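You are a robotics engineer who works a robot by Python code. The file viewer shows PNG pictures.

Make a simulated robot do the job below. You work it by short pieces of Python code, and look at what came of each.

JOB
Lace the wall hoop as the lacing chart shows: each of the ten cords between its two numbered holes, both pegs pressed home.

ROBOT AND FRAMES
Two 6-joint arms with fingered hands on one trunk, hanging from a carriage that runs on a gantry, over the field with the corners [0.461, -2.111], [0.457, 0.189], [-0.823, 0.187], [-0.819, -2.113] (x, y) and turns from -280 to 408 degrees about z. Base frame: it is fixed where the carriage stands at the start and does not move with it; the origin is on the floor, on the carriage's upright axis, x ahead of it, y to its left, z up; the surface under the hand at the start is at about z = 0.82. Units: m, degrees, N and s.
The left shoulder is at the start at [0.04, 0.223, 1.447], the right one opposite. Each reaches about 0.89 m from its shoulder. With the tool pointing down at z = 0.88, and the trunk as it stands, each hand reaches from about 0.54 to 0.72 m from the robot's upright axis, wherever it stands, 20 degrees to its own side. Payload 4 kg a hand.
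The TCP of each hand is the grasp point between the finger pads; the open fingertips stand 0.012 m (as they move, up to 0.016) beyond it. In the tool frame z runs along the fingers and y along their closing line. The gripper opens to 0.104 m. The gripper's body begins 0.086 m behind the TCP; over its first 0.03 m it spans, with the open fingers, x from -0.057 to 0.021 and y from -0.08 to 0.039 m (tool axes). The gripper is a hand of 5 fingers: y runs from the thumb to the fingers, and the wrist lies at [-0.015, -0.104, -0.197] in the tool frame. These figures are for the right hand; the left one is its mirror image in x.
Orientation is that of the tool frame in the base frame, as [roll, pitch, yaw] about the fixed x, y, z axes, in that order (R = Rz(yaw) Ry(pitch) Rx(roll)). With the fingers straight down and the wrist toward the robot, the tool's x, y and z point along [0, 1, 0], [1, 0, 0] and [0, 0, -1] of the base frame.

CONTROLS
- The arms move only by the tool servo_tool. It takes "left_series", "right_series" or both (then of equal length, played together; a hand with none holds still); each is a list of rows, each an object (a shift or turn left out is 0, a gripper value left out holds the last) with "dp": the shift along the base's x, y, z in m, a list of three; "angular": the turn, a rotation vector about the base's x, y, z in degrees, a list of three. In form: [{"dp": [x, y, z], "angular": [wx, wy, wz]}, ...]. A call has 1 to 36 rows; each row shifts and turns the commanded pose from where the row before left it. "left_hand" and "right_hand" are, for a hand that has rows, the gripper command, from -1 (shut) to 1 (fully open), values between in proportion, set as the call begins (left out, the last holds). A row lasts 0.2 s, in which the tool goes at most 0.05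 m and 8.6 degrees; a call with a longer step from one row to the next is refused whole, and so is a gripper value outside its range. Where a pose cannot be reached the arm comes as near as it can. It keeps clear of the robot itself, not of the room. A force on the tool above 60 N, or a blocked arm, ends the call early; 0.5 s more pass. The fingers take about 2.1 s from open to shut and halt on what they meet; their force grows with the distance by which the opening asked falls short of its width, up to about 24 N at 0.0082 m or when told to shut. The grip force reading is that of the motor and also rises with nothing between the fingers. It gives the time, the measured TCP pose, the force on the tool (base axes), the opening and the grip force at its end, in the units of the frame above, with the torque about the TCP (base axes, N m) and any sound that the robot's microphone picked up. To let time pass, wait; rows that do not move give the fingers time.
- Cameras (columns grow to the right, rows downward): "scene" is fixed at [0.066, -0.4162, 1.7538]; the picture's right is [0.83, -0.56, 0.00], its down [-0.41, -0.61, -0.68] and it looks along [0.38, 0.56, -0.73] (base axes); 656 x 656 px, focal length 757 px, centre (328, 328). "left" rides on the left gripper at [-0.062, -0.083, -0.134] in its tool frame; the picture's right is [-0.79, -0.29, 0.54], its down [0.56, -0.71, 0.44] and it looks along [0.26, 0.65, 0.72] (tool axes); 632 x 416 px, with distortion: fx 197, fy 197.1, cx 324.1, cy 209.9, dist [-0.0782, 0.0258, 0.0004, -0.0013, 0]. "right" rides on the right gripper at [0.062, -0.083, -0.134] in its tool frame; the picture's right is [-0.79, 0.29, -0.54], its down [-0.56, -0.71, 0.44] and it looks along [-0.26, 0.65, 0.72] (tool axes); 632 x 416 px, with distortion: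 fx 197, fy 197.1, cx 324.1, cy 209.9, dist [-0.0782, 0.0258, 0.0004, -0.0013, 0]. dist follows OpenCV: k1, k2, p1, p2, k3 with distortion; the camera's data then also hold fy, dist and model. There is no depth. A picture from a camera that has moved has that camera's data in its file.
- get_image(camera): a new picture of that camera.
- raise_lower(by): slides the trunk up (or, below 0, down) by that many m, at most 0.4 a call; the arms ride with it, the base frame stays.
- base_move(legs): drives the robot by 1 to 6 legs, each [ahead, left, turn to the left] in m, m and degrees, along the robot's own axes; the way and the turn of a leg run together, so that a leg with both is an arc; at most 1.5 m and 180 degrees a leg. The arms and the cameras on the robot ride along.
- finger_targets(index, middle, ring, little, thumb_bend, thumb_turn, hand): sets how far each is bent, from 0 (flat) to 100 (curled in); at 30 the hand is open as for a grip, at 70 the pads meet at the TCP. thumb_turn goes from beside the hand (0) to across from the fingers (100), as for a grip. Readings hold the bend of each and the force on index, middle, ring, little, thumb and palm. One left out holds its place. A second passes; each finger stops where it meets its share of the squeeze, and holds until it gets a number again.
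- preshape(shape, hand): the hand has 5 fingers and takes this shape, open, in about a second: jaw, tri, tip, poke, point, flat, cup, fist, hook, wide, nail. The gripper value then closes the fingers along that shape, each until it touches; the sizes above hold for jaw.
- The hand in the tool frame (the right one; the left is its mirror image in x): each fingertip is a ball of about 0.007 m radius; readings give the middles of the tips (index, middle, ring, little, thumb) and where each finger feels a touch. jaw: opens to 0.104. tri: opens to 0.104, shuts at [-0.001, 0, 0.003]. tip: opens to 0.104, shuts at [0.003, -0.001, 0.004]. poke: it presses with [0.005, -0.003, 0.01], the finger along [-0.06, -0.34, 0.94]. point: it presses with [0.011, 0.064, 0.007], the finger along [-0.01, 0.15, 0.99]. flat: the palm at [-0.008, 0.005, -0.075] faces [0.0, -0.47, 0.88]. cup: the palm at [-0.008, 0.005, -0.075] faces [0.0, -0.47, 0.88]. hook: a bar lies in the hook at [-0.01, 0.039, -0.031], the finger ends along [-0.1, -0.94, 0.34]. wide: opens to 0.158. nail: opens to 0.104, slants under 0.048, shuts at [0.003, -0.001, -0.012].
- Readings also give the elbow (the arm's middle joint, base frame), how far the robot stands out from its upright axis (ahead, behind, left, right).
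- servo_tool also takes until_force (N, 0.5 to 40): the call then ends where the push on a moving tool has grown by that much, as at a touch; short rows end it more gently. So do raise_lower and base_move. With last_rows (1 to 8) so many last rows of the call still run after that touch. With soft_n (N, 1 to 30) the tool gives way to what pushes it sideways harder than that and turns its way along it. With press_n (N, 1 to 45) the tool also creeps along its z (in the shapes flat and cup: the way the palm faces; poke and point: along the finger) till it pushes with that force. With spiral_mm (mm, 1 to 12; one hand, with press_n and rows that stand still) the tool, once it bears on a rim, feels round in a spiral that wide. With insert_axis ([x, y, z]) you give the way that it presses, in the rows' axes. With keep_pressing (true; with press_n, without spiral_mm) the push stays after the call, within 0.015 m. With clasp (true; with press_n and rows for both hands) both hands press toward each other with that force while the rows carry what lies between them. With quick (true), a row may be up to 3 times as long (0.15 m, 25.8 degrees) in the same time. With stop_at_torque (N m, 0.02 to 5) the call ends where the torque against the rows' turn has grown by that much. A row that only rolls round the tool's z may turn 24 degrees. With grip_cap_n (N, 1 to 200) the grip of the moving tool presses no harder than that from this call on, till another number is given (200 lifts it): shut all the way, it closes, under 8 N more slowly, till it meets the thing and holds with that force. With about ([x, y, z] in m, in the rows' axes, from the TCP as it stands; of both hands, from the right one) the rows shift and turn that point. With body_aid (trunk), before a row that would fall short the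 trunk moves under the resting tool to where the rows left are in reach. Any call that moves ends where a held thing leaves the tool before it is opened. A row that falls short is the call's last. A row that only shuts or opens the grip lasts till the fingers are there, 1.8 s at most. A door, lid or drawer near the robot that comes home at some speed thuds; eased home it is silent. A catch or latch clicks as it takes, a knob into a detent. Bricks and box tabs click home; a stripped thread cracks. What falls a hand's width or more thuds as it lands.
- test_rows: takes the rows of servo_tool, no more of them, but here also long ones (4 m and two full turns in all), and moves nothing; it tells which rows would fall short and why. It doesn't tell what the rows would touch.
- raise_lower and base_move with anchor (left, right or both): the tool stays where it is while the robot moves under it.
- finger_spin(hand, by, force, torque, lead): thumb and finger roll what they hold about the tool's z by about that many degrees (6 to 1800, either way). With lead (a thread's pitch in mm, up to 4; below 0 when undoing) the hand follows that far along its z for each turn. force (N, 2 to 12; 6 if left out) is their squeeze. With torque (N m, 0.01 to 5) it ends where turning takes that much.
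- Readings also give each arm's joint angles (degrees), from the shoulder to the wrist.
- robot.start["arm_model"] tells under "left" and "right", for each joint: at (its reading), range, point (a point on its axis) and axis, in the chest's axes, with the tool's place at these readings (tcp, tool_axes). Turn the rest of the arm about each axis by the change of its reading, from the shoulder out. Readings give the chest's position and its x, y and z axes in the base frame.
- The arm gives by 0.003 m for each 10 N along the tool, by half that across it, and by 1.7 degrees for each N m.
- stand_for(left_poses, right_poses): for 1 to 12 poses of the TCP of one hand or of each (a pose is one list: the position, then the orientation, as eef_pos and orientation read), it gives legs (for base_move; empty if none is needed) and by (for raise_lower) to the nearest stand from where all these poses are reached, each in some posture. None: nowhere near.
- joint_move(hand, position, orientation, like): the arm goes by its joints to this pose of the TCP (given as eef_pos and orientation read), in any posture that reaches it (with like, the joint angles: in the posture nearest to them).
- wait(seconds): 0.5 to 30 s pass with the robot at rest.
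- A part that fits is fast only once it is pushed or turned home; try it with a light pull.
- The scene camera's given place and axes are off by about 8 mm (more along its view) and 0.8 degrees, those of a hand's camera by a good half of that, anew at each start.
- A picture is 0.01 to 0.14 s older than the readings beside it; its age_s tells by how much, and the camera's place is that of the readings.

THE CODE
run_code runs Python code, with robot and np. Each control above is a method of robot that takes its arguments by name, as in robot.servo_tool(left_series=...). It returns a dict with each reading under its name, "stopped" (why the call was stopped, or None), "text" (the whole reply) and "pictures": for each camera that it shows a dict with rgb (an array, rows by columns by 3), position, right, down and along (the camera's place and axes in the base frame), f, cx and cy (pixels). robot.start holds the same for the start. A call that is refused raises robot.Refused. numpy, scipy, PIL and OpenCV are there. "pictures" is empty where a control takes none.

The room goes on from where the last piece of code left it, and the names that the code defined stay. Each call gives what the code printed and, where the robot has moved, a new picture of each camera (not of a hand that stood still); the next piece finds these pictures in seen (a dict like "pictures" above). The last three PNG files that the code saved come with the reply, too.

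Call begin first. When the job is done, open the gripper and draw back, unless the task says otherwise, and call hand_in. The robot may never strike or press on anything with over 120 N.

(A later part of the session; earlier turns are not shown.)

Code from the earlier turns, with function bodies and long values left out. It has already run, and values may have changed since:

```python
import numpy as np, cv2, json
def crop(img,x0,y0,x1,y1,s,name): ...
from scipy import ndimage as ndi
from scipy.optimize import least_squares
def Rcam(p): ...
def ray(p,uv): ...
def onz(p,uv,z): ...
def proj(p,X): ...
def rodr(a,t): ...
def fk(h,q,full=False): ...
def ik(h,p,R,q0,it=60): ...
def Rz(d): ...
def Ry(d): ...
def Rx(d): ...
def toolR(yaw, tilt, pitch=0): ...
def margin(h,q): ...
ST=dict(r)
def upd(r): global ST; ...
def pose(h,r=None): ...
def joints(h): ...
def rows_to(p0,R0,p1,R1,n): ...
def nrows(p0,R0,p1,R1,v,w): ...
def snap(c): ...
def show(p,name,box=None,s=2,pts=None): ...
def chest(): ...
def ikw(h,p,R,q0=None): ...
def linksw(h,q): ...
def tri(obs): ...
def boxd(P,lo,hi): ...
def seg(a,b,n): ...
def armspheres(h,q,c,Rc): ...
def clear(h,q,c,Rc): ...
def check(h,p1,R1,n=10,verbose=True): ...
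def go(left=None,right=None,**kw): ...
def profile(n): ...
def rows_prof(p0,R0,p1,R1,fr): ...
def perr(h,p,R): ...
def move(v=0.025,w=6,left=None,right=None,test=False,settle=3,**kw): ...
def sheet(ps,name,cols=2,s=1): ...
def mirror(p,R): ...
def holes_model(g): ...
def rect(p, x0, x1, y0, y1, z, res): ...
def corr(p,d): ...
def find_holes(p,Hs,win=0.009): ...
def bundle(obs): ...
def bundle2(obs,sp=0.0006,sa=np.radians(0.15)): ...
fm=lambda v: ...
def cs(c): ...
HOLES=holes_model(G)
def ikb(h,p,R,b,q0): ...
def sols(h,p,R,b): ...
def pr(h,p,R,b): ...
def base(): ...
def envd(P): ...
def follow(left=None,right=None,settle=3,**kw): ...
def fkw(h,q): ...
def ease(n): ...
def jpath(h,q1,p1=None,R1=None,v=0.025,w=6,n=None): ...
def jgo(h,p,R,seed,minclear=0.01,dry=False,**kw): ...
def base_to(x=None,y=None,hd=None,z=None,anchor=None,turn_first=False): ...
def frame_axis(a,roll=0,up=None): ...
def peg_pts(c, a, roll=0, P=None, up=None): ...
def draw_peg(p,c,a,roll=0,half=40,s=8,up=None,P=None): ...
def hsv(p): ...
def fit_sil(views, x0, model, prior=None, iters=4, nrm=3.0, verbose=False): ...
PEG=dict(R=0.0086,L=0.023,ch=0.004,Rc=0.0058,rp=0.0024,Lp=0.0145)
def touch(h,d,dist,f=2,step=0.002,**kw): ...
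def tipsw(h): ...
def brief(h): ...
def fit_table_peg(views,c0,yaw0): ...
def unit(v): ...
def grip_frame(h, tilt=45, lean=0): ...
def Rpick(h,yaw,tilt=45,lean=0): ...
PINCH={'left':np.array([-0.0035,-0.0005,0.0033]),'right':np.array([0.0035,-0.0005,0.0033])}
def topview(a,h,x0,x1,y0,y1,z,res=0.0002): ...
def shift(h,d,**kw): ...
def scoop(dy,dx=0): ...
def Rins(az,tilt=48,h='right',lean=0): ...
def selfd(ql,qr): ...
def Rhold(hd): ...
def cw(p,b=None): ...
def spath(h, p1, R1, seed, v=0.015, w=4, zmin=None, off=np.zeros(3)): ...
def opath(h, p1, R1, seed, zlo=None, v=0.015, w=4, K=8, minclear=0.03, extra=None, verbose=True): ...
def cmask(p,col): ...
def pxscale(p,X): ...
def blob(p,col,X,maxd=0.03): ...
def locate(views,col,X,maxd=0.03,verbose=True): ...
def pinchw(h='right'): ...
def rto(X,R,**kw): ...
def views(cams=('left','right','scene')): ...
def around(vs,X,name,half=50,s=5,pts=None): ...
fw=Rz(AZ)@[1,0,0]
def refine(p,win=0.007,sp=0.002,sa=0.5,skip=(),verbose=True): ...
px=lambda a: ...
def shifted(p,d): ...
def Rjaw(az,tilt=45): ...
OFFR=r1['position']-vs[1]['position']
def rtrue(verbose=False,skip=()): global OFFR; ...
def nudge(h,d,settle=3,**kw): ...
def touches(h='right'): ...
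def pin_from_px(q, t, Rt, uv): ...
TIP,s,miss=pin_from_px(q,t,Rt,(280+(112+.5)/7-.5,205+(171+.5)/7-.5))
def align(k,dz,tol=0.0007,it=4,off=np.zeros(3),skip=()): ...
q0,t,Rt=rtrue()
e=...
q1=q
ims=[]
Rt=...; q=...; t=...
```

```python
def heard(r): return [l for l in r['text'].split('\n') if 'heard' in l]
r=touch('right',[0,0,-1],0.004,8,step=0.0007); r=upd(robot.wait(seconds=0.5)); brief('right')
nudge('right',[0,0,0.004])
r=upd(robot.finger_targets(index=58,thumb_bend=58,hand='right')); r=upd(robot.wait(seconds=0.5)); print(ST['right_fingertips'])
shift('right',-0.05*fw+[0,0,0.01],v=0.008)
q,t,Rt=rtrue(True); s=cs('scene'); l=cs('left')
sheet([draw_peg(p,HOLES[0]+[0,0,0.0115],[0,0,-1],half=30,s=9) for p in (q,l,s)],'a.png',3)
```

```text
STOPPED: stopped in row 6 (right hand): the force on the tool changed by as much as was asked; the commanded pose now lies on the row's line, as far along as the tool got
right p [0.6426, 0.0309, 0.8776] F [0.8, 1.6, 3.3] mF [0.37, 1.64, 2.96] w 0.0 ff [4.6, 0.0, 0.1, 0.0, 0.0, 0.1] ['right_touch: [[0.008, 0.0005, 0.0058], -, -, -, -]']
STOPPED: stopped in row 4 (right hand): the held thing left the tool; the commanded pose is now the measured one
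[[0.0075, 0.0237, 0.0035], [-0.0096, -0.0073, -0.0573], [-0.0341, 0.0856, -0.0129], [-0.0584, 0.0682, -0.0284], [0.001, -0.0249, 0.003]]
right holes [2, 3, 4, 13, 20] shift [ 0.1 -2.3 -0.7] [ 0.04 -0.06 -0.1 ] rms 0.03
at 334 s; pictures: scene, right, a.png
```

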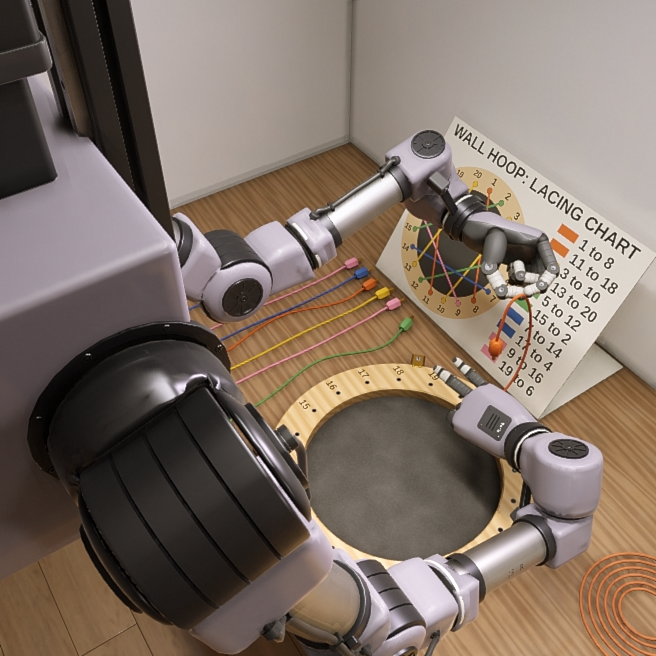

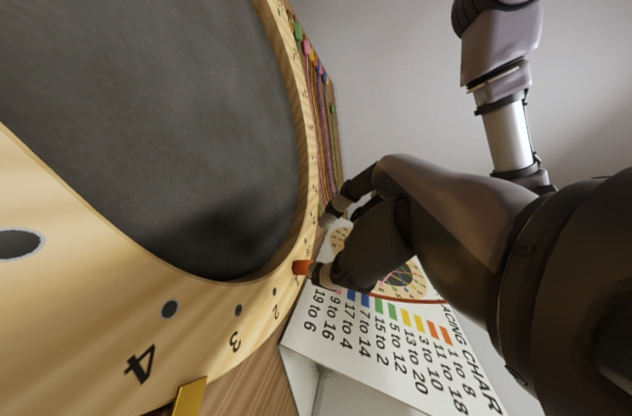

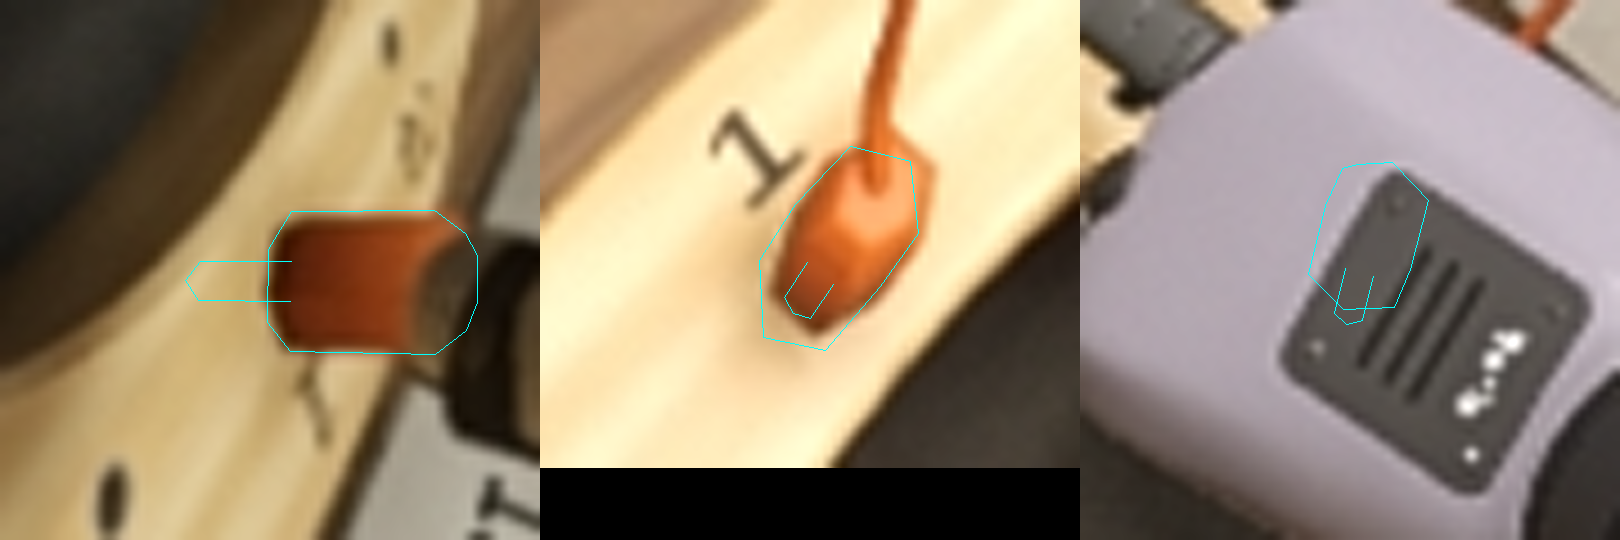

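```python
def chain(pts,rs,n=3):
    P=[];Rr=[]
    for a,b,ra,rb in zip(pts,pts[1:],rs,rs[1:]):
        for t in np.linspace(0,1,n,endpoint=False): P.append(np.array(a)*(1-t)+np.array(b)*t); Rr.append(ra*(1-t)+rb*t)
    return P+[np.array(pts[-1],float)],Rr+[rs[-1]]
def handmodel(kind):
    C=[]  # right-hand coordinates
    if kind=='nail':
        C.append(([(0,-0.008,-0.013),(0,-0.03,-0.019),(0,-0.047,-0.046),(0,-0.045,-0.095)],[.008,.009,.013,.017]))
        C.append(([(0.006,0.003,-0.012),(0.007,0.02,-0.018),(0.009,0.034,-0.036),(0.012,0.02,-0.08)],[.007,.008,.009,.011]))
    else:
        C.append(([(0,-0.02,0.003),(0,-0.031,-0.016),(0,-0.046,-0.043),(0,-0.045,-0.095)],[.009,.009,.013,.017]))
        C.append(([(0.007,0.02,0.004),(0.008,0.028,-0.011),(0.01,0.036,-0.033),(0.012,0.02,-0.08)],[.008,.008,.009,.011]))
    C.append(([(-0.01,-0.005,-0.055),(-0.01,0.002,-0.035),(-0.01,0.022,-0.032),(-0.01,0.022,-0.08)],[.007,.008,.009,.011]))
    if kind=='open':
        C.append(([(-0.034,0.086,-0.013),(-0.031,0.052,-0.045),(-0.03,0.018,-0.078)],[.007,.009,.011]))
        C.append(([(-0.058,0.068,-0.028),(-0.053,0.04,-0.052),(-0.048,0.012,-0.078)],[.007,.008,.011]))
    else:
        C.append(([(-0.027,-0.006,-0.06),(-0.027,0.0,-0.038),(-0.028,0.02,-0.034),(-0.03,0.018,-0.078)],[.007,.008,.009,.011]))
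        C.append(([(-0.043,-0.009,-0.066),(-0.044,-0.002,-0.047),(-0.046,0.014,-0.043),(-0.048,0.012,-0.078)],[.007,.007,.008,.011]))
    for x in (0.006,-0.018,-0.042): C.append(([(x,0.008,-0.086),(x*0.8-0.003,-0.05,-0.13)],[.015,.02]))
    C.append(([(-0.015,-0.07,-0.15),(-0.015,-0.104,-0.197)],[.036,.045]))
    C.append(([(0.062,-0.085,-0.136),(0.02,-0.08,-0.15)],[.016,.008]))
    P=[];Rr=[]
    for pts,rs in C:
        a,b=chain(pts,rs); P+=a;Rr+=b
    return np.array(P),np.array(Rr)
HL=handmodel('nail'); HL=(HL[0]*[-1,1,1],HL[1]); HR=handmodel('open')
def handd(pl,Rl,pr,Rr):
    A=HL[0]@Rl.T+pl;B=HR[0]@Rr.T+pr; D=np.linalg.norm(A[:,None]-B[None],axis=2)-HL[1][:,None]-HR[1][None]
    return float(D.min())
Rl=Rhold(0); print(Rl, Rl.T@np.array([-0.0236,0.013,0]))
for az in [-10,5,20,35,50]:
    Rr=Rins(az,45); print(az,round(handd(np.zeros(3),Rl,np.array([-0.0236,0.013,-0.081])-Rr@PINCH['right'],Rr),3))
res=[]
for yaw in range(-90,1,15):
  for t in [-15,-30,-45,-60]:
    for pt in [-60,-45,-30,-15]:
        R=toolR(yaw,t,pt); q,ok=ik('left',np.array([0.47,0.02,-0.38]),R,[15,5,80,80,-85,-20],30)
        e=R@unit([-0.85,-0.5,0.1])
        if ok and margin('left',q)>3: res.append((round(e[2],2),round(np.degrees(np.arctan2(e[1],e[0]))),round(np.degrees(np.arctan2(R[1,2],R[0,2]))),yaw,t,pt,q.round()))
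res.sort(key=lambda r:r[0])
for r_ in res[:14]: print(r_)
```

```text
[[ 0.3298  0.8067 -0.4903]
 [ 0.1866 -0.5649 -0.8038]
 [-0.9254  0.1736 -0.3368]] [-0.0054 -0.0264  0.0011]
-10 -0.012
5 -0.012
20 -0.011
35 -0.003
50 0.007
(np.float64(-0.37), 157, -107, -90, -15, -60, array([  27.,    2.,   64.,  100., -103.,  -79.]))
(np.float64(-0.37), 172, -92, -75, -15, -60, array([ 15.,   4.,  82., 101., -87., -76.]))
(np.float64(-0.37), -173, -77, -60, -15, -60, array([  5.,   3.,  95.,  98., -71., -75.]))
(np.float64(-0.37), -158, -62, -45, -15, -60, array([ -4.,  -1., 105.,  91., -56., -74.]))
(np.float64(-0.27), 153, -111, -90, -15, -45, array([  25.,   -0.,   77.,   86., -103.,  -68.]))
(np.float64(-0.27), 168, -96, -75, -15, -45, array([ 15.,   1.,  92.,  83., -89., -62.]))
(np.float64(-0.27), 160, -109, -75, -30, -60, array([  26.,    3.,   63.,  103., -100.,  -74.]))
(np.float64(-0.27), -177, -81, -60, -15, -45, array([  5.,  -1., 104.,  76., -76., -57.]))
(np.float64(-0.27), 175, -94, -60, -30, -60, array([ 14.,   4.,  81., 104., -84., -71.]))
(np.float64(-0.27), -170, -79, -45, -30, -60, array([  4.,   3.,  94., 101., -68., -71.]))
(np.float64(-0.27), -155, -64, -30, -30, -60, array([ -5.,  -1., 104.,  95., -53., -72.]))
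(np.float64(-0.17), 163, -109, -60, -45, -60, array([ 25.,   3.,  61., 106., -98., -70.]))
(np.float64(-0.17), 178, -94, -45, -45, -60, array([ 13.,   4.,  79., 108., -81., -69.]))
(np.float64(-0.17), -167, -79, -30, -45, -60, array([  3.,   4.,  92., 107., -65., -70.]))
at 334 s; pictures: none, as the robot has not moved
```

```python
for yaw,t,pt in [(-35,-70,-10),(-50,-70,-10),(-60,-70,-10),(-50,-55,-10),(-60,-55,-15)]:
    Rl=toolR(yaw,t,pt); offA=Rz(yaw+35)@np.array([-0.0236,0.013,-0.081])
    for az in [45,55,65]:
        Rr=Rins(az,46); pl=np.array([0.45,0.0,-0.40]); prr=pl+offA-Rr@PINCH['right']
        ql,ok1=ik('left',pl,Rl,[15,5,80,80,-85,-20]); qr,ok2=ik('right',prr,Rr,[10,0,60,-115,85,15])
        print(yaw,t,pt,az,round(handd(pl,Rl,prr,Rr),3),ok1,ql.round(),ok2,qr.round())
```

```text
-35 -70 -10 45 0.005 True [ 13.  -2.  87.  78. -86. -10.] True [   4.   -4.   80. -120.   85.   35.]
-35 -70 -10 55 0.009 True [ 13.  -2.  87.  78. -86. -10.] True [   9.   -3.   74. -120.   93.   30.]
-35 -70 -10 65 0.012 True [ 13.  -2.  87.  78. -86. -10.] True [  15.   -3.   66. -122.  101.   24.]
-50 -70 -10 45 0.011 True [ 24.  -3.  71.  79. -99. -17.] True [   5.   -4.   79. -121.   85.   35.]
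-50 -70 -10 55 0.013 True [ 24.  -3.  71.  79. -99. -17.] True [  10.   -4.   72. -121.   93.   30.]
-50 -70 -10 65 0.015 True [ 24.  -3.  71.  79. -99. -17.] True [  16.   -4.   65. -123.  100.   24.]
-60 -70 -10 45 0.013 True [  33.   -4.   57.   76. -107.  -23.] True [   5.   -5.   78. -121.   85.   35.]
-60 -70 -10 55 0.015 True [  33.   -4.   57.   76. -107.  -23.] True [  11.   -4.   72. -121.   93.   30.]
-60 -70 -10 65 0.014 True [  33.   -4.   57.   76. -107.  -23.] True [  17.   -4.   64. -123.  100.   24.]
-50 -55 -10 45 0.008 True [ 19.  -6.  86.  65. -99. -18.] True [   5.   -4.   79. -121.   85.   35.]
-50 -55 -10 55 0.01 True [ 19.  -6.  86.  65. -99. -18.] True [  10.   -4.   72. -121.   93.   30.]
-50 -55 -10 65 0.012 True [ 19.  -6.  86.  65. -99. -18.] True [  16.   -4.   65. -123.  100.   24.]
-60 -55 -15 45 0.01 True [  25.   -6.   75.   70. -104.  -27.] True [   5.   -5.   78. -121.   85.   35.]
-60 -55 -15 55 0.012 True [  25.   -6.   75.   70. -104.  -27.] True [  11.   -4.   72. -121.   93.   30.]
-60 -55 -15 65 0.01 True [  25.   -6.   75.   70. -104.  -27.] True [  17.   -4.   64. -123.  100.   24.]
at 334 s; pictures: none, as the robot has not moved
```

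```python
def Rhold2(hd): return toolR(hd-50,-70,-10)
AZ=55; fw=Rz(AZ)@[1,0,0]; R=Rins(AZ,46)
rto([0.45,-0.07,0.92],R,v=0.015)
go(left=(cw([0.44,0.005,1.005]),Rhold2(base()[2])),v=0.01,w=3)
r=upd(robot.wait(seconds=2.0)); print(joints('left'),joints('right'))
pl,Rl=pose('left'); A0=pl+Rz(-15)@np.array([-0.0236,0.013,-0.081])
l=refine(cs('left')); q,t,Rt=rtrue(True); s=cs('scene')
A_,e=locate([l,q,s],'orange',A0); print(A0)
around([l,q,s],A0,'a.png',60,5,A0)
```

```text
[  21.3   -1.5   77.    80.5 -100.   -13.3] [  -0.5   12.8   84.3 -104.7   95.4   30. ]
left holes [7, 8, 9, 10] shift [0.2 1.1 0. ] [-0.3  -0.12  0.07] rms 0.03
right holes [2, 3, 4, 5, 6, 7, 8, 9, 10, 11] shift [ 2.1 -2.3 -1.6] [0.1  0.03 0.01] rms 0.09
[('left', ([288.9, 335.3], 322)), ('right', None), ('scene', ([401.5, 408.4], 421))]
  -> [0.5007 0.0617 0.9269] [0.1, 0.0]
[0.5    0.0617 0.9246]
at 345 s; pictures: scene, right, left, a.png
```

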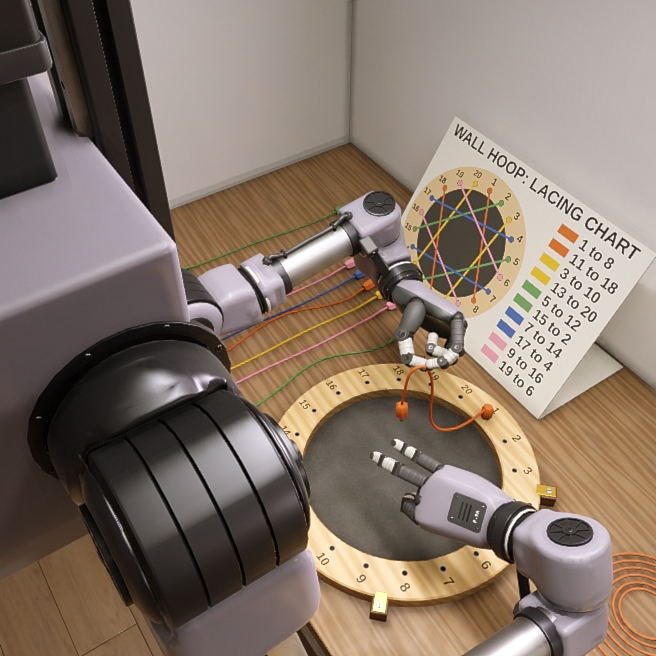

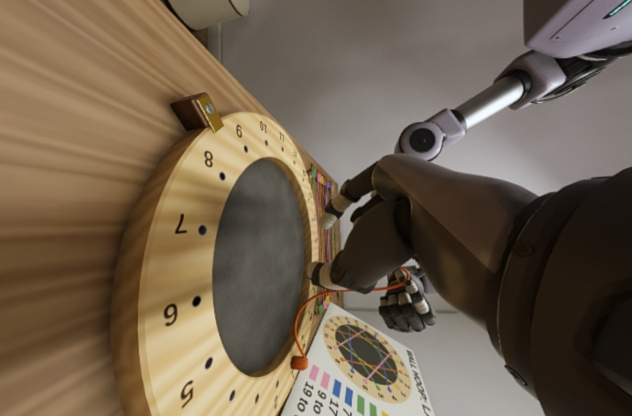

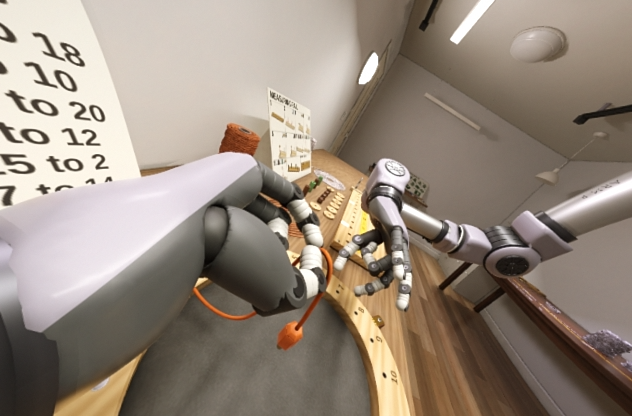

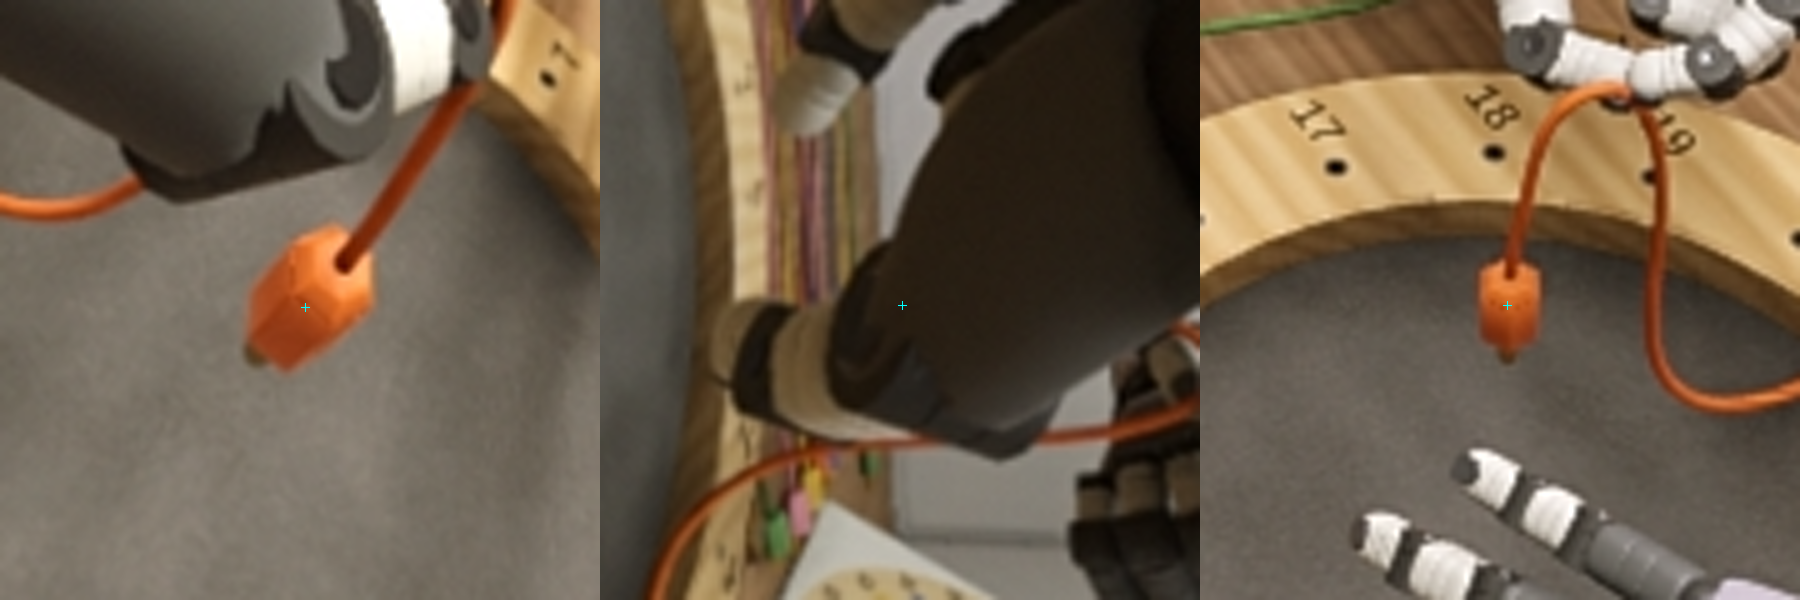

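```python
def servo_pinch(X,R=None,tol=0.0011,it=4,pt=None):
    for i in range(it):
        q,t,Rt=rtrue(); e=np.array(X)-(t+Rt@(PINCH['right'] if pt is None else pt))
        if np.linalg.norm(e)<tol: break
        nudge('right',e*0.8)
    else:
        q,t,Rt=rtrue(); e=np.array(X)-(t+Rt@(PINCH['right'] if pt is None else pt))
    print('  servo err mm',(e*1000).round(1),'steps',i)
    return q,t,Rt
rto(A_-OFFR-0.06*(Rz(10)@fw),R,v=0.012)
rto(A_-OFFR-0.026*(Rz(20)@fw),R,v=0.006,until_force=6)
r=upd(robot.wait(seconds=1.0))
l=refine(cs('left')); q,t,Rt=rtrue(True); A2,e=locate([l,q],'orange',A_); print(handd(*pose('left'),*pose('right')),joints('right'))
around([l,q,cs('scene')],A_,'a.png',60,5,A_)
```

```text
few holes 0
right holes [10, 11, 12, 13, 14, 15, 17, 18, 19, 20] shift [ 1.2 -0.8 -1.9] [-0.02  0.12  0.03] rms 0.09
[('left', ([289.6, 334.8], 381)), ('right', ([323.5, 249.5], 450))]
  -> [0.4997 0.0578 0.9262] [0.1, 0.1]
0.02788384515569617 [   6.3   -2.8   80.1 -120.2   94.8   32.7]
at 351 s; pictures: scene, right, a.png
```

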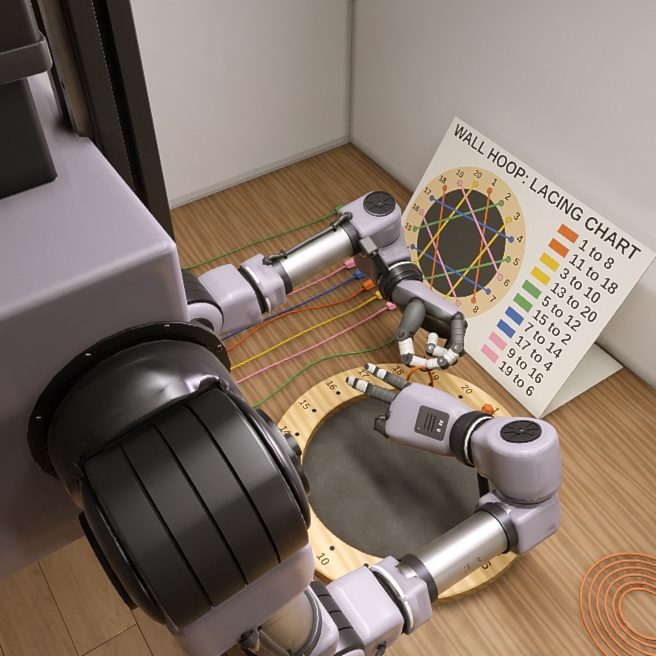

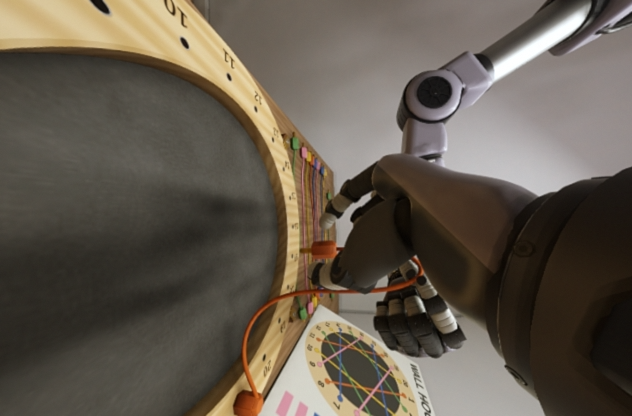

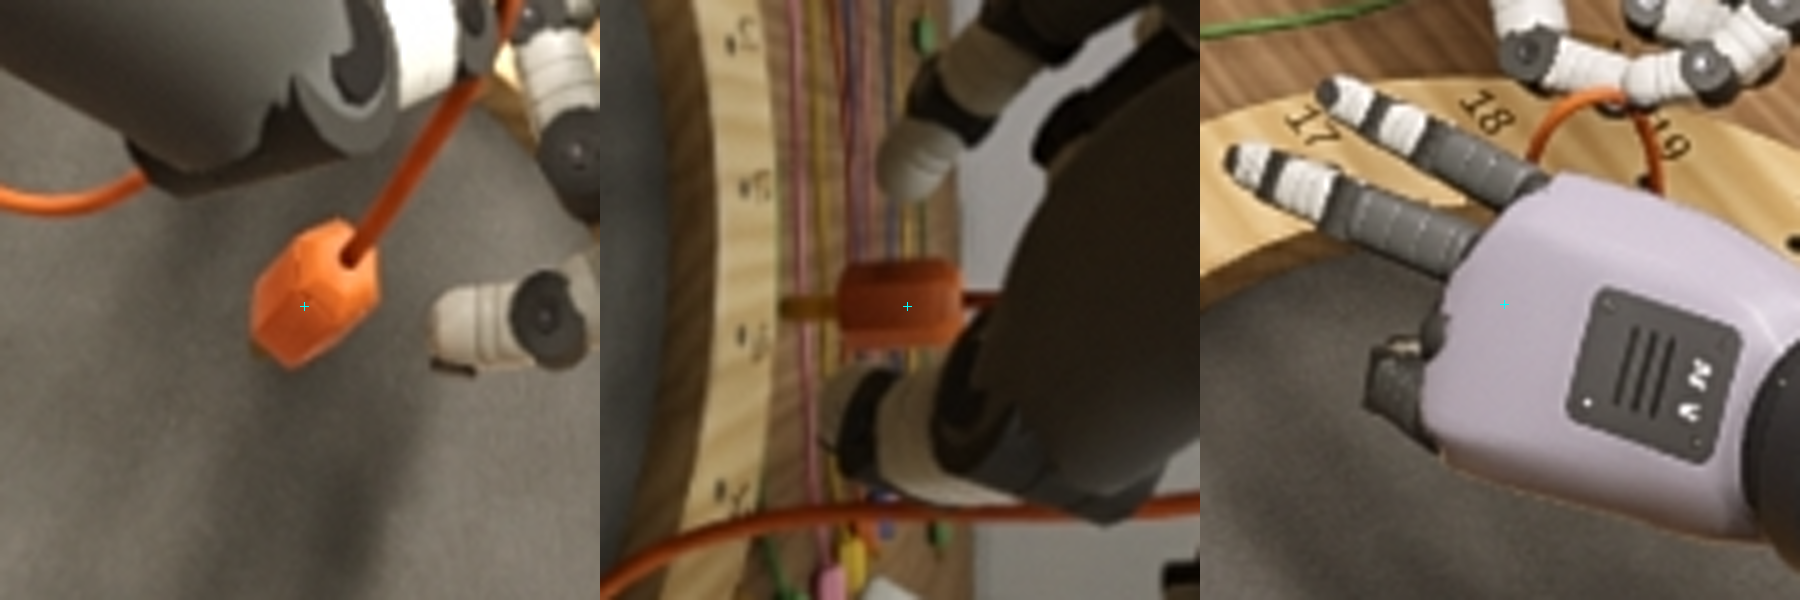

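```python
At=np.array([0.5003,0.0602,0.9265])
q,t,Rt=rtrue(); shift('right',At+[0,0,0.001]-(t+Rt@PINCH['right']),v=0.005)
q,t,Rt=servo_pinch(At+[0,0,0.001]); brief('right');brief('left')
r=upd(robot.finger_targets(index=63,thumb_bend=64,hand='right')); r=upd(robot.wait(seconds=1.0)); print(ST['right_fingertips'],ST['right_finger forces'])
l=cs('left'); q,t,Rt=rtrue()
around([l,q],At,'a.png',45,9,np.vstack([At,np.array(ST['right_fingertips'])[[0,4]]@Rt.T+t]))
```

```text
servo err mm [-0.9 -0.2  0.2] steps 0
right p [0.4991, 0.0606, 0.9329] F [-1.0, 0.5, -0.1] mF [-0.18, 0.1, 0.15] w 0.0337 ff [0.1, 0.0, 0.0, 0.0, 0.1, 0.0] []
left p [0.5193, 0.0427, 1.0055] F [-0.3, -0.5, 0.1] mF [-0.06, 0.18, -0.12] w 0.0 ff [0.1, 0.0, 0.0, 0.0, 0.1, 0.0] []
[[0.0067, 0.0166, 0.0043], [-0.0096, -0.0073, -0.0573], [-0.0341, 0.0856, -0.0129], [-0.0584, 0.0682, -0.0284], [0.0, -0.0159, 0.003]] [0.0, 0.0, 0.0, 0.1, 0.0, 0.0]
at 355 s; pictures: scene, right, a.png
```

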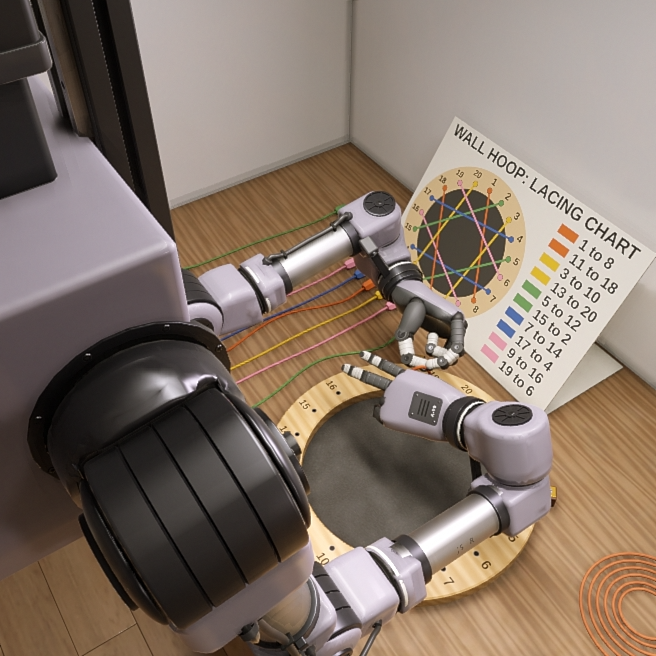

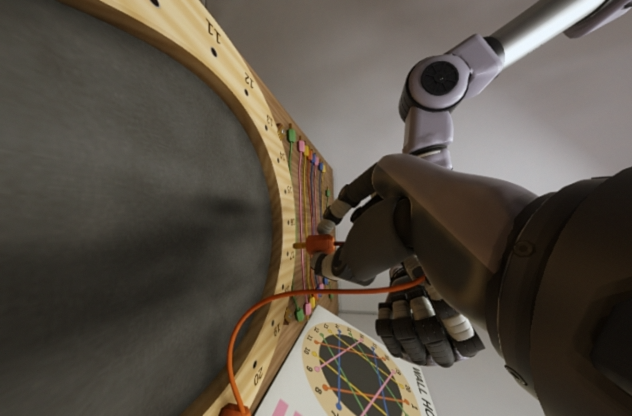

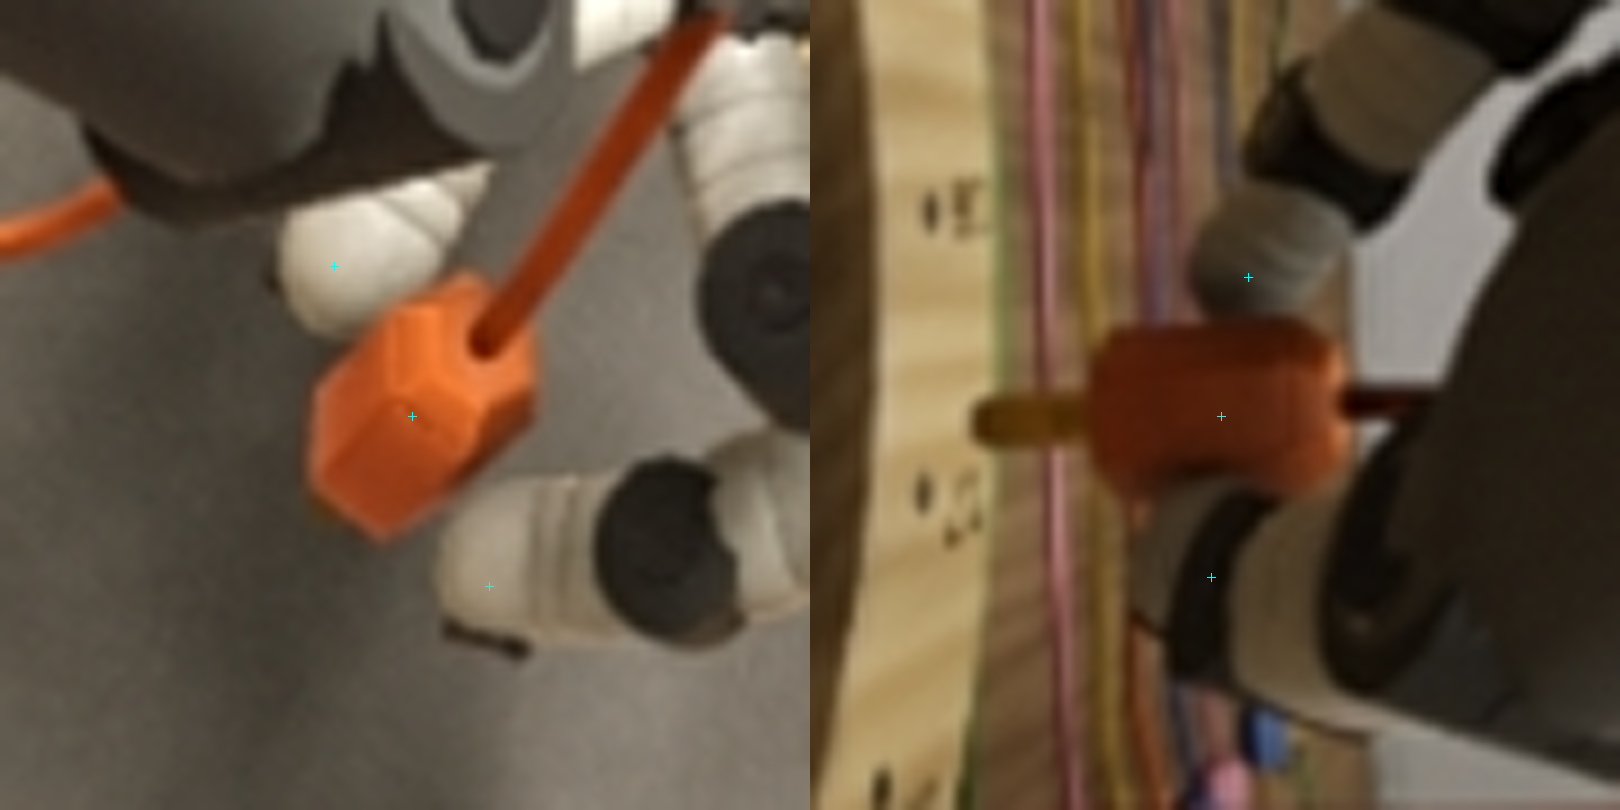

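```python
r=upd(robot.finger_targets(index=88,thumb_bend=68,hand='right'))
for i in range(2):
    r=upd(robot.wait(seconds=1.5)); brief('right'); print(ST['right_fingertips'],ST['right_bend'])
l=cs('left'); q,t,Rt=rtrue()
around([l,q],At,'a.png',45,9,np.vstack([At,np.array(ST['right_fingertips'])[[0,4]]@Rt.T+t]))
```

```text
right p [0.4991, 0.0606, 0.9328] F [-0.6, -0.3, -0.2] mF [-0.12, -0.2, 0.22] w 0.0097 ff [13.0, 0.1, 0.0, 0.0, 13.1, 0.1] ['right_touch: [[0.0051, 0.0074, 0.0032], -, -, -, [0.002, -0.0081, 0.0044]]']
[[0.0055, 0.011, 0.0018], [-0.0096, -0.0073, -0.0573], [-0.0341, 0.0856, -0.0129], [-0.0584, 0.0682, -0.0284], [0.0005, -0.0129, 0.0047]] [70.0, 100.0, 10.0, 9.0, 71.0, 100.0]
right p [0.4991, 0.0606, 0.9328] F [0.5, 0.7, 0.1] mF [0.0, -0.05, 0.1] w 0.0097 ff [13.0, 0.0, 0.1, 0.1, 13.1, 0.1] ['right_touch: [[0.0055, 0.0068, 0.0031], -, -, -, [0.0018, -0.0078, 0.0041]]']
[[0.0055, 0.011, 0.0018], [-0.0096, -0.0073, -0.0573], [-0.0341, 0.0856, -0.0129], [-0.0584, 0.0682, -0.0284], [0.0005, -0.0129, 0.0047]] [70.0, 100.0, 10.0, 9.0, 71.0, 100.0]
at 359 s; pictures: scene, right, a.png
```

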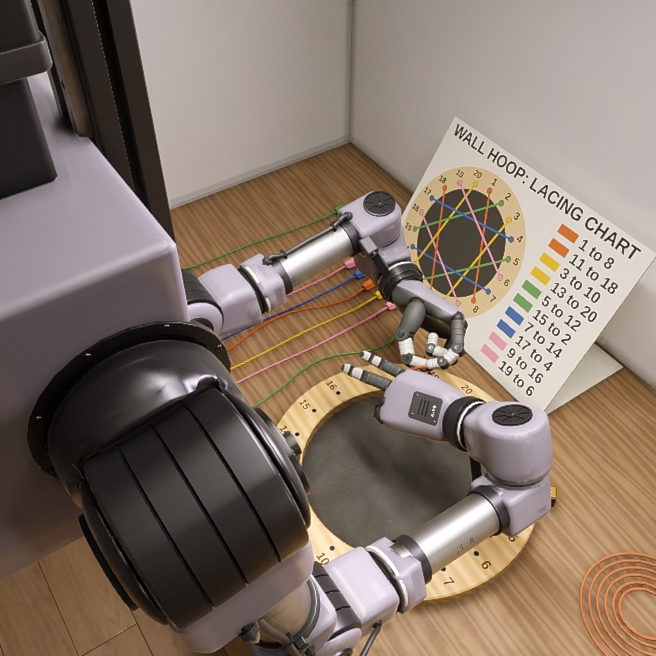

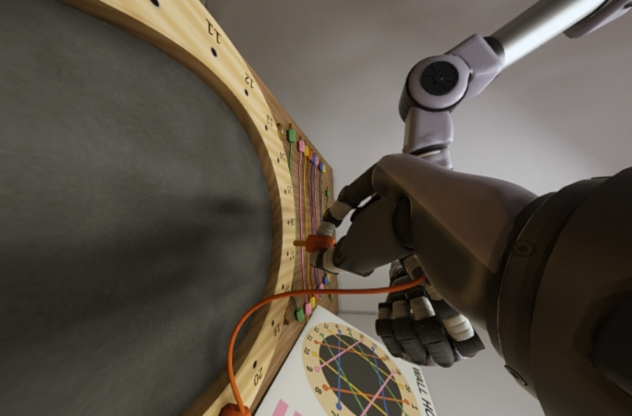

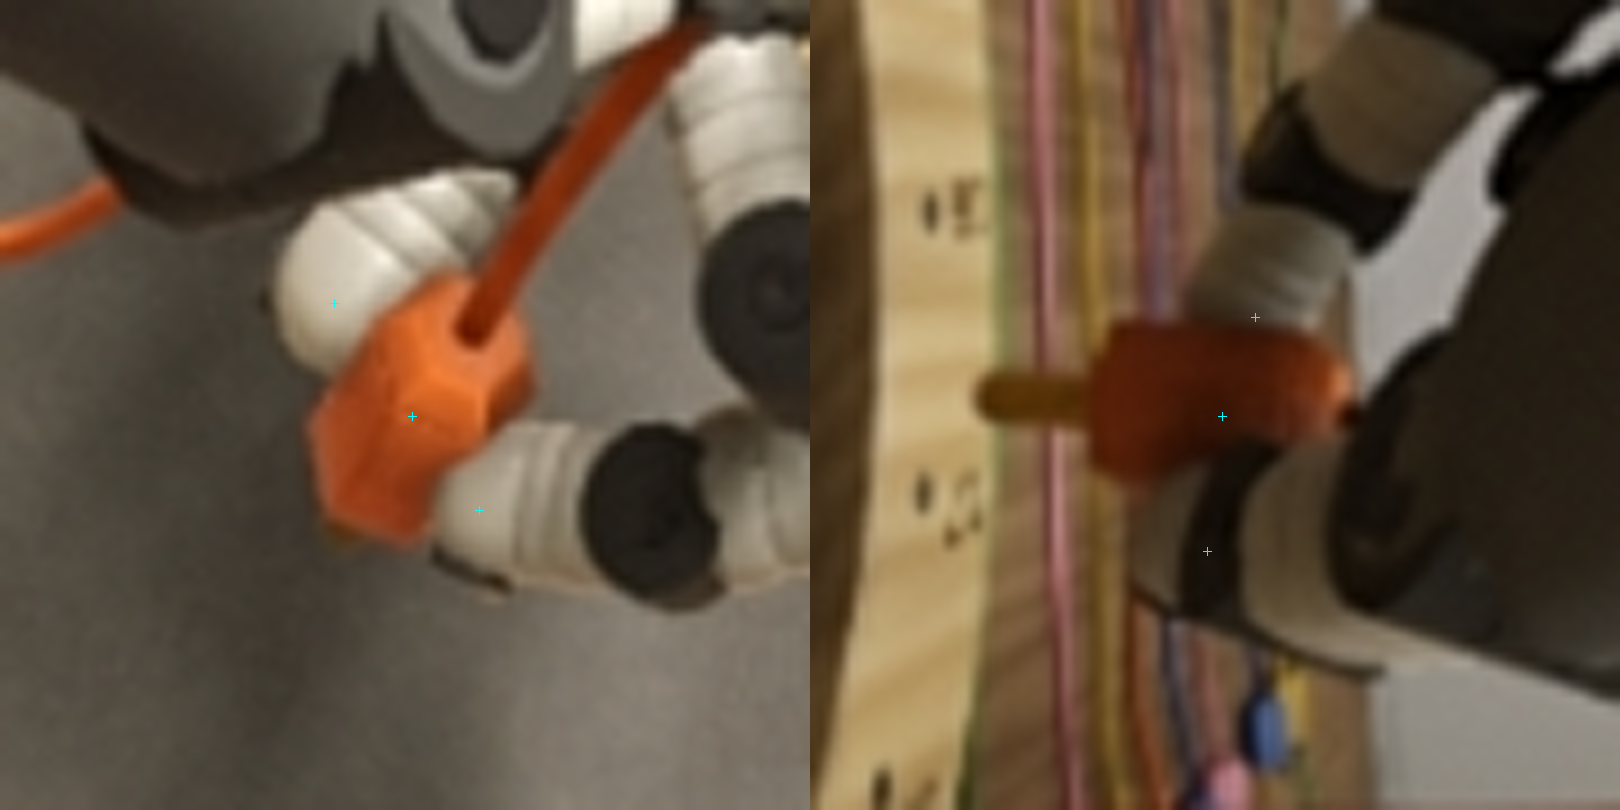

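```python
def find_pin(q,tip0,axw):
    u0=proj(q,tip0)[0]; u1=proj(q,tip0-axw*0.011)[0]; L=np.linalg.norm(u1-u0); a0=np.arctan2(*(u1-u0)[::-1]); w=pxscale(q,tip0)*2.3
    x0,y0=(u0-22).astype(int); im=q['rgb'][y0:y0+45,x0:x0+45].astype(np.float32)
    R_,G_,B_=im[...,0],im[...,1],im[...,2]; sat=(R_-B_)/(R_+1); hue=(G_-B_)/(R_-B_+1)
    lk=np.clip((sat-0.55)/0.3,0,1)*np.clip((hue-0.33)/0.15,0,1)*np.clip((0.9-hue)/0.1,0,1)
    I,J=np.mgrid[:45,:45]; J=J+x0;I=I+y0
    def score(x):
        s=(J-x[0])*np.cos(x[2])+(I-x[1])*np.sin(x[2]); n=-(J-x[0])*np.sin(x[2])+(I-x[1])*np.cos(x[2])
        d=np.hypot(np.minimum(s-w,0),n)-w; ins=1/(1+np.exp(np.clip(d/0.5,-30,30))); win=1/(1+np.exp(np.clip((s-L)/0.4,-30,30)))
        out=(1-ins)/(1+np.exp(np.clip((d-3)/0.5,-30,30)))*win; ins=ins*win
        return (lk*ins).sum()/ins.sum()-(lk*out).sum()/out.sum()-0.3*(x[2]-a0)**2
    from scipy.optimize import minimize
    c=max(((u0[0]+dx,u0[1]+dy,a0) for dx in np.arange(-6,7,1.) for dy in np.arange(-9,10,1.)),key=score)
    s=minimize(lambda x:-score(x),c,method='Nelder-Mead',options=dict(xatol=0.02,fatol=1e-4,initial_simplex=np.array(c)+np.vstack([np.zeros(3),np.diag([.7,.7,.08])])))
    return s.x[:2],s.x[2],-s.fun
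def held_fit(q,t,Rt,l=None,ax0=None,name=None):
    Tt=ST.get('right_touch'); ft=np.array(ST['right_fingertips'])[[0,4]]
    gc=ft.mean(0) if not(Tt and Tt[0] and Tt[4]) else (ft.mean(0)+(np.array(Tt[0])+Tt[4])/2)/2
    g=t+Rt@gc; a0=np.array([0,0,-1.]) if ax0 is None else Rt@ax0; e1,e2,_=frame_axis(a0)
    uv,ang,sc=find_pin(q,g+a0*0.027,a0)
    occ=[];ftw=ft@Rt.T+t
    sph=np.vstack([ftw,(ft+[[0.001,0.006,-0.011],[0,-0.007,-0.011]])@Rt.T+t,(ft[1:]+[[0,-0.015,-0.026]])@Rt.T+t])
    V_=[q]+([l] if l is not None else [])
    def un(x): return x[:3],unit(a0+e1*x[3]+e2*x[4]),x[5]
    labs=[cv2.cvtColor(p['rgb'].astype(np.float32)/255,cv2.COLOR_RGB2Lab) for p in V_]
    def pri(x):
        c,a,ro=un(x); tip=c+a*(PEG['L']/2+PEG['Lp']); U=proj(q,np.array([tip,tip-a*0.011])); d=(U[1]-U[0]); dn=np.array([np.cos(ang),np.sin(ang)]); nn=np.array([-dn[1],dn[0]])
        off=(g-c)-((g-c)@a)*a
        r=[off/0.0012,[((g-c)@a)/0.003],x[3:5]/0.08]
        if sc>0.3: r.append([(U[0]-uv)@nn/0.25,(U[0]-uv)@dn/0.8,(U[1]-uv)@nn/0.4])
        return np.concatenate(r)
    best=None
    for ro in (0,np.pi/6):
        x=least_squares(lambda x:np.r_[pri(x),x[5]-ro],np.r_[g,0,0,ro],x_scale='jac').x
        for it in range(3):
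            con=[]; c,a,_=un(x); Pm=np.vstack(peg_pts(c,a,x[5])[0])
            for vi,p in enumerate(V_):
                U=proj(p,Pm); hi=cv2.convexHull(U.astype(np.float32),returnPoints=False).ravel(); uc=proj(p,c)[0]; sc_=pxscale(p,c); lab=labs[vi]
                dep=np.linalg.norm(sph-p['position'],axis=1); So=proj(p,sph[dep<np.linalg.norm(c-p['position'])+0.004]) if (dep<np.linalg.norm(c-p['position'])+0.004).any() else np.zeros((0,2))
                pinu=proj(p,np.array([c+a*0.014,c-a*0.014]))
                cm=cmask(p,COL); msk=np.zeros(cm.shape,np.uint8); cv2.fillConvexPoly(msk,U[hi].round().astype(np.int32),1); msk=(msk>0)&cm
                if msk.sum()<25: continue
                ci=np.arctan2(np.median(lab[msk][:,2]),np.median(lab[msk][:,1]))
                for i,j in zip(hi,np.roll(hi,-1)):
                    e=U[j]-U[i]; ln=np.linalg.norm(e)
                    if ln<1.5: continue
                    n=np.array([e[1],-e[0]])/ln; n*=np.sign(n@(U[i]-uc))
                    for tt in (np.arange(int(ln/1.5))+.5)/int(ln/1.5):
                        m=U[i]+e*tt
                        if len(So) and np.linalg.norm(So-m,axis=1).min()<sc_*9.5: continue
                        if np.linalg.norm(pinu-m,axis=1).min()<sc_*4.5: continue
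                        ss=np.arange(-2.5,2.51,0.25); S=m+ss[:,None]*n
                        A=np.stack([ndi.map_coordinates(lab[...,k],[S[:,1],S[:,0]],order=1,mode='nearest') for k in range(3)],1)
                        if abs(np.angle(np.exp(1j*(np.arctan2(A[0,2],A[0,1])-ci))))>0.45: continue
                        dv=A[-1]-A[0]
                        if np.linalg.norm(dv)<10: continue
                        gq=np.gradient((A-A[0])@dv/(dv@dv)); k=gq.argmax()
                        if k<1 or k>len(ss)-2: continue
                        gg=np.clip(gq-0.3*gq[k],0,None)*(np.abs(ss-ss[k])<1.6); con.append((vi,i,j,tt,n,m+n*(gg*ss).sum()/gg.sum()))
            def res(x):
                c,a,ro_=un(x); Pm=np.vstack(peg_pts(c,a,ro_)[0]); U=[proj(p,Pm+(x[6:9] if vi else 0)) for vi,p in enumerate(V_)]
                return np.r_[[(U[vi][i]*(1-tt)+U[vi][j]*tt-m)@n/0.6 for vi,i,j,tt,n,m in con],pri(x),(x[5]-ro)/0.4,x[6:9]/0.002]
            s=least_squares(res,np.r_[x[:6],np.zeros(3)],loss='soft_l1',x_scale='jac'); x=s.x[:6]
            if l is not None: V_[1]=shifted(V_[1],-s.x[6:9]) if False else V_[1]
        cost=s.cost/max(len(con),10)
        if best is None or cost<best[0]: best=(cost,s.x,[sum(c_[0]==k for c_ in con) for k in range(len(V_))])
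    c,a,ro=un(best[1]); tip=c+a*(PEG['L']/2+PEG['Lp'])
    print('  held: pin score %.2f edges'%sc,best[2],'cost %.2f'%best[0],'axis',a.round(3),'grip-centre mm',((g-c)*1000).round(1))
    if name: sheet([draw_peg(p,c+(best[1][6:9] if vi else 0),a,ro,half=30,s=8) for vi,p in enumerate(V_)],name,2)
    return Rt.T@(tip-t),Rt.T@a,sc
COL='orange'
TIP,AX,sc=held_fit(q,t,Rt,None); print(TIP,AX)
TIP,AX,sc=held_fit(q,t,Rt,l,name='a.png'); print(TIP,AX)
```

```text
held: pin score 0.71 edges [26] cost 0.23 axis [-0.061  0.02  -0.998] grip-centre mm [1.8 0.2 0.2]
[ 0.0232 -0.0028  0.0206] [ 0.7165 -0.1223  0.6868]
  held: pin score 0.71 edges [26, 18] cost 0.15 axis [-0.06   0.019 -0.998] grip-centre mm [1.8 0.5 0.2]
[ 0.0234 -0.003   0.0204] [ 0.7166 -0.1234  0.6864]
at 359 s; pictures: a.png
```

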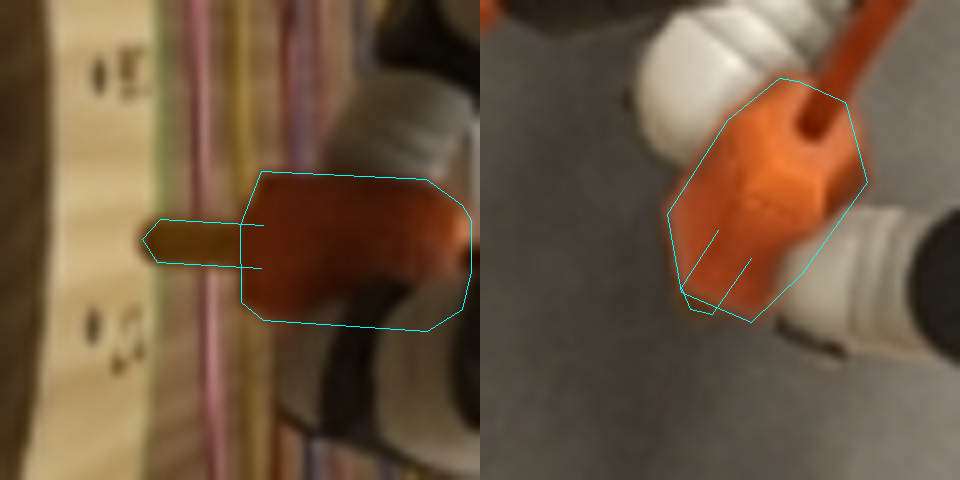

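```python
shift('right',-0.02*fw+[0,0,0.005],v=0.006)
r=upd(robot.servo_tool(left_series=[{}]*3,left_hand=-0.45)); r=upd(robot.wait(seconds=0.5))
pl,Rl=pose('left')
go(left=(pl+[0.02,0.04,0.015],Rl),v=0.008)
s0=cs('scene')
go(left=(cw([0.42,0.2,1.08]),Rhold(base()[2])),v=0.02); brief('right')
s=cs('scene')
sheet([show(p,None,(290,300,560,520),3) for p in (s0,s)],'a.png')
```

```text
right p [0.4882, 0.0456, 0.9376] F [0.1, 0.6, 0.7] mF [0.16, -0.08, -0.33] w 0.0097 ff [13.2, 0.0, 0.0, 0.1, 13.2, 0.0] ['right_touch: [[0.0043, 0.0074, 0.0033], -, -, -, [0.0028, -0.0078, 0.004]]']
at 369 s; pictures: scene, right, left, a.png
```

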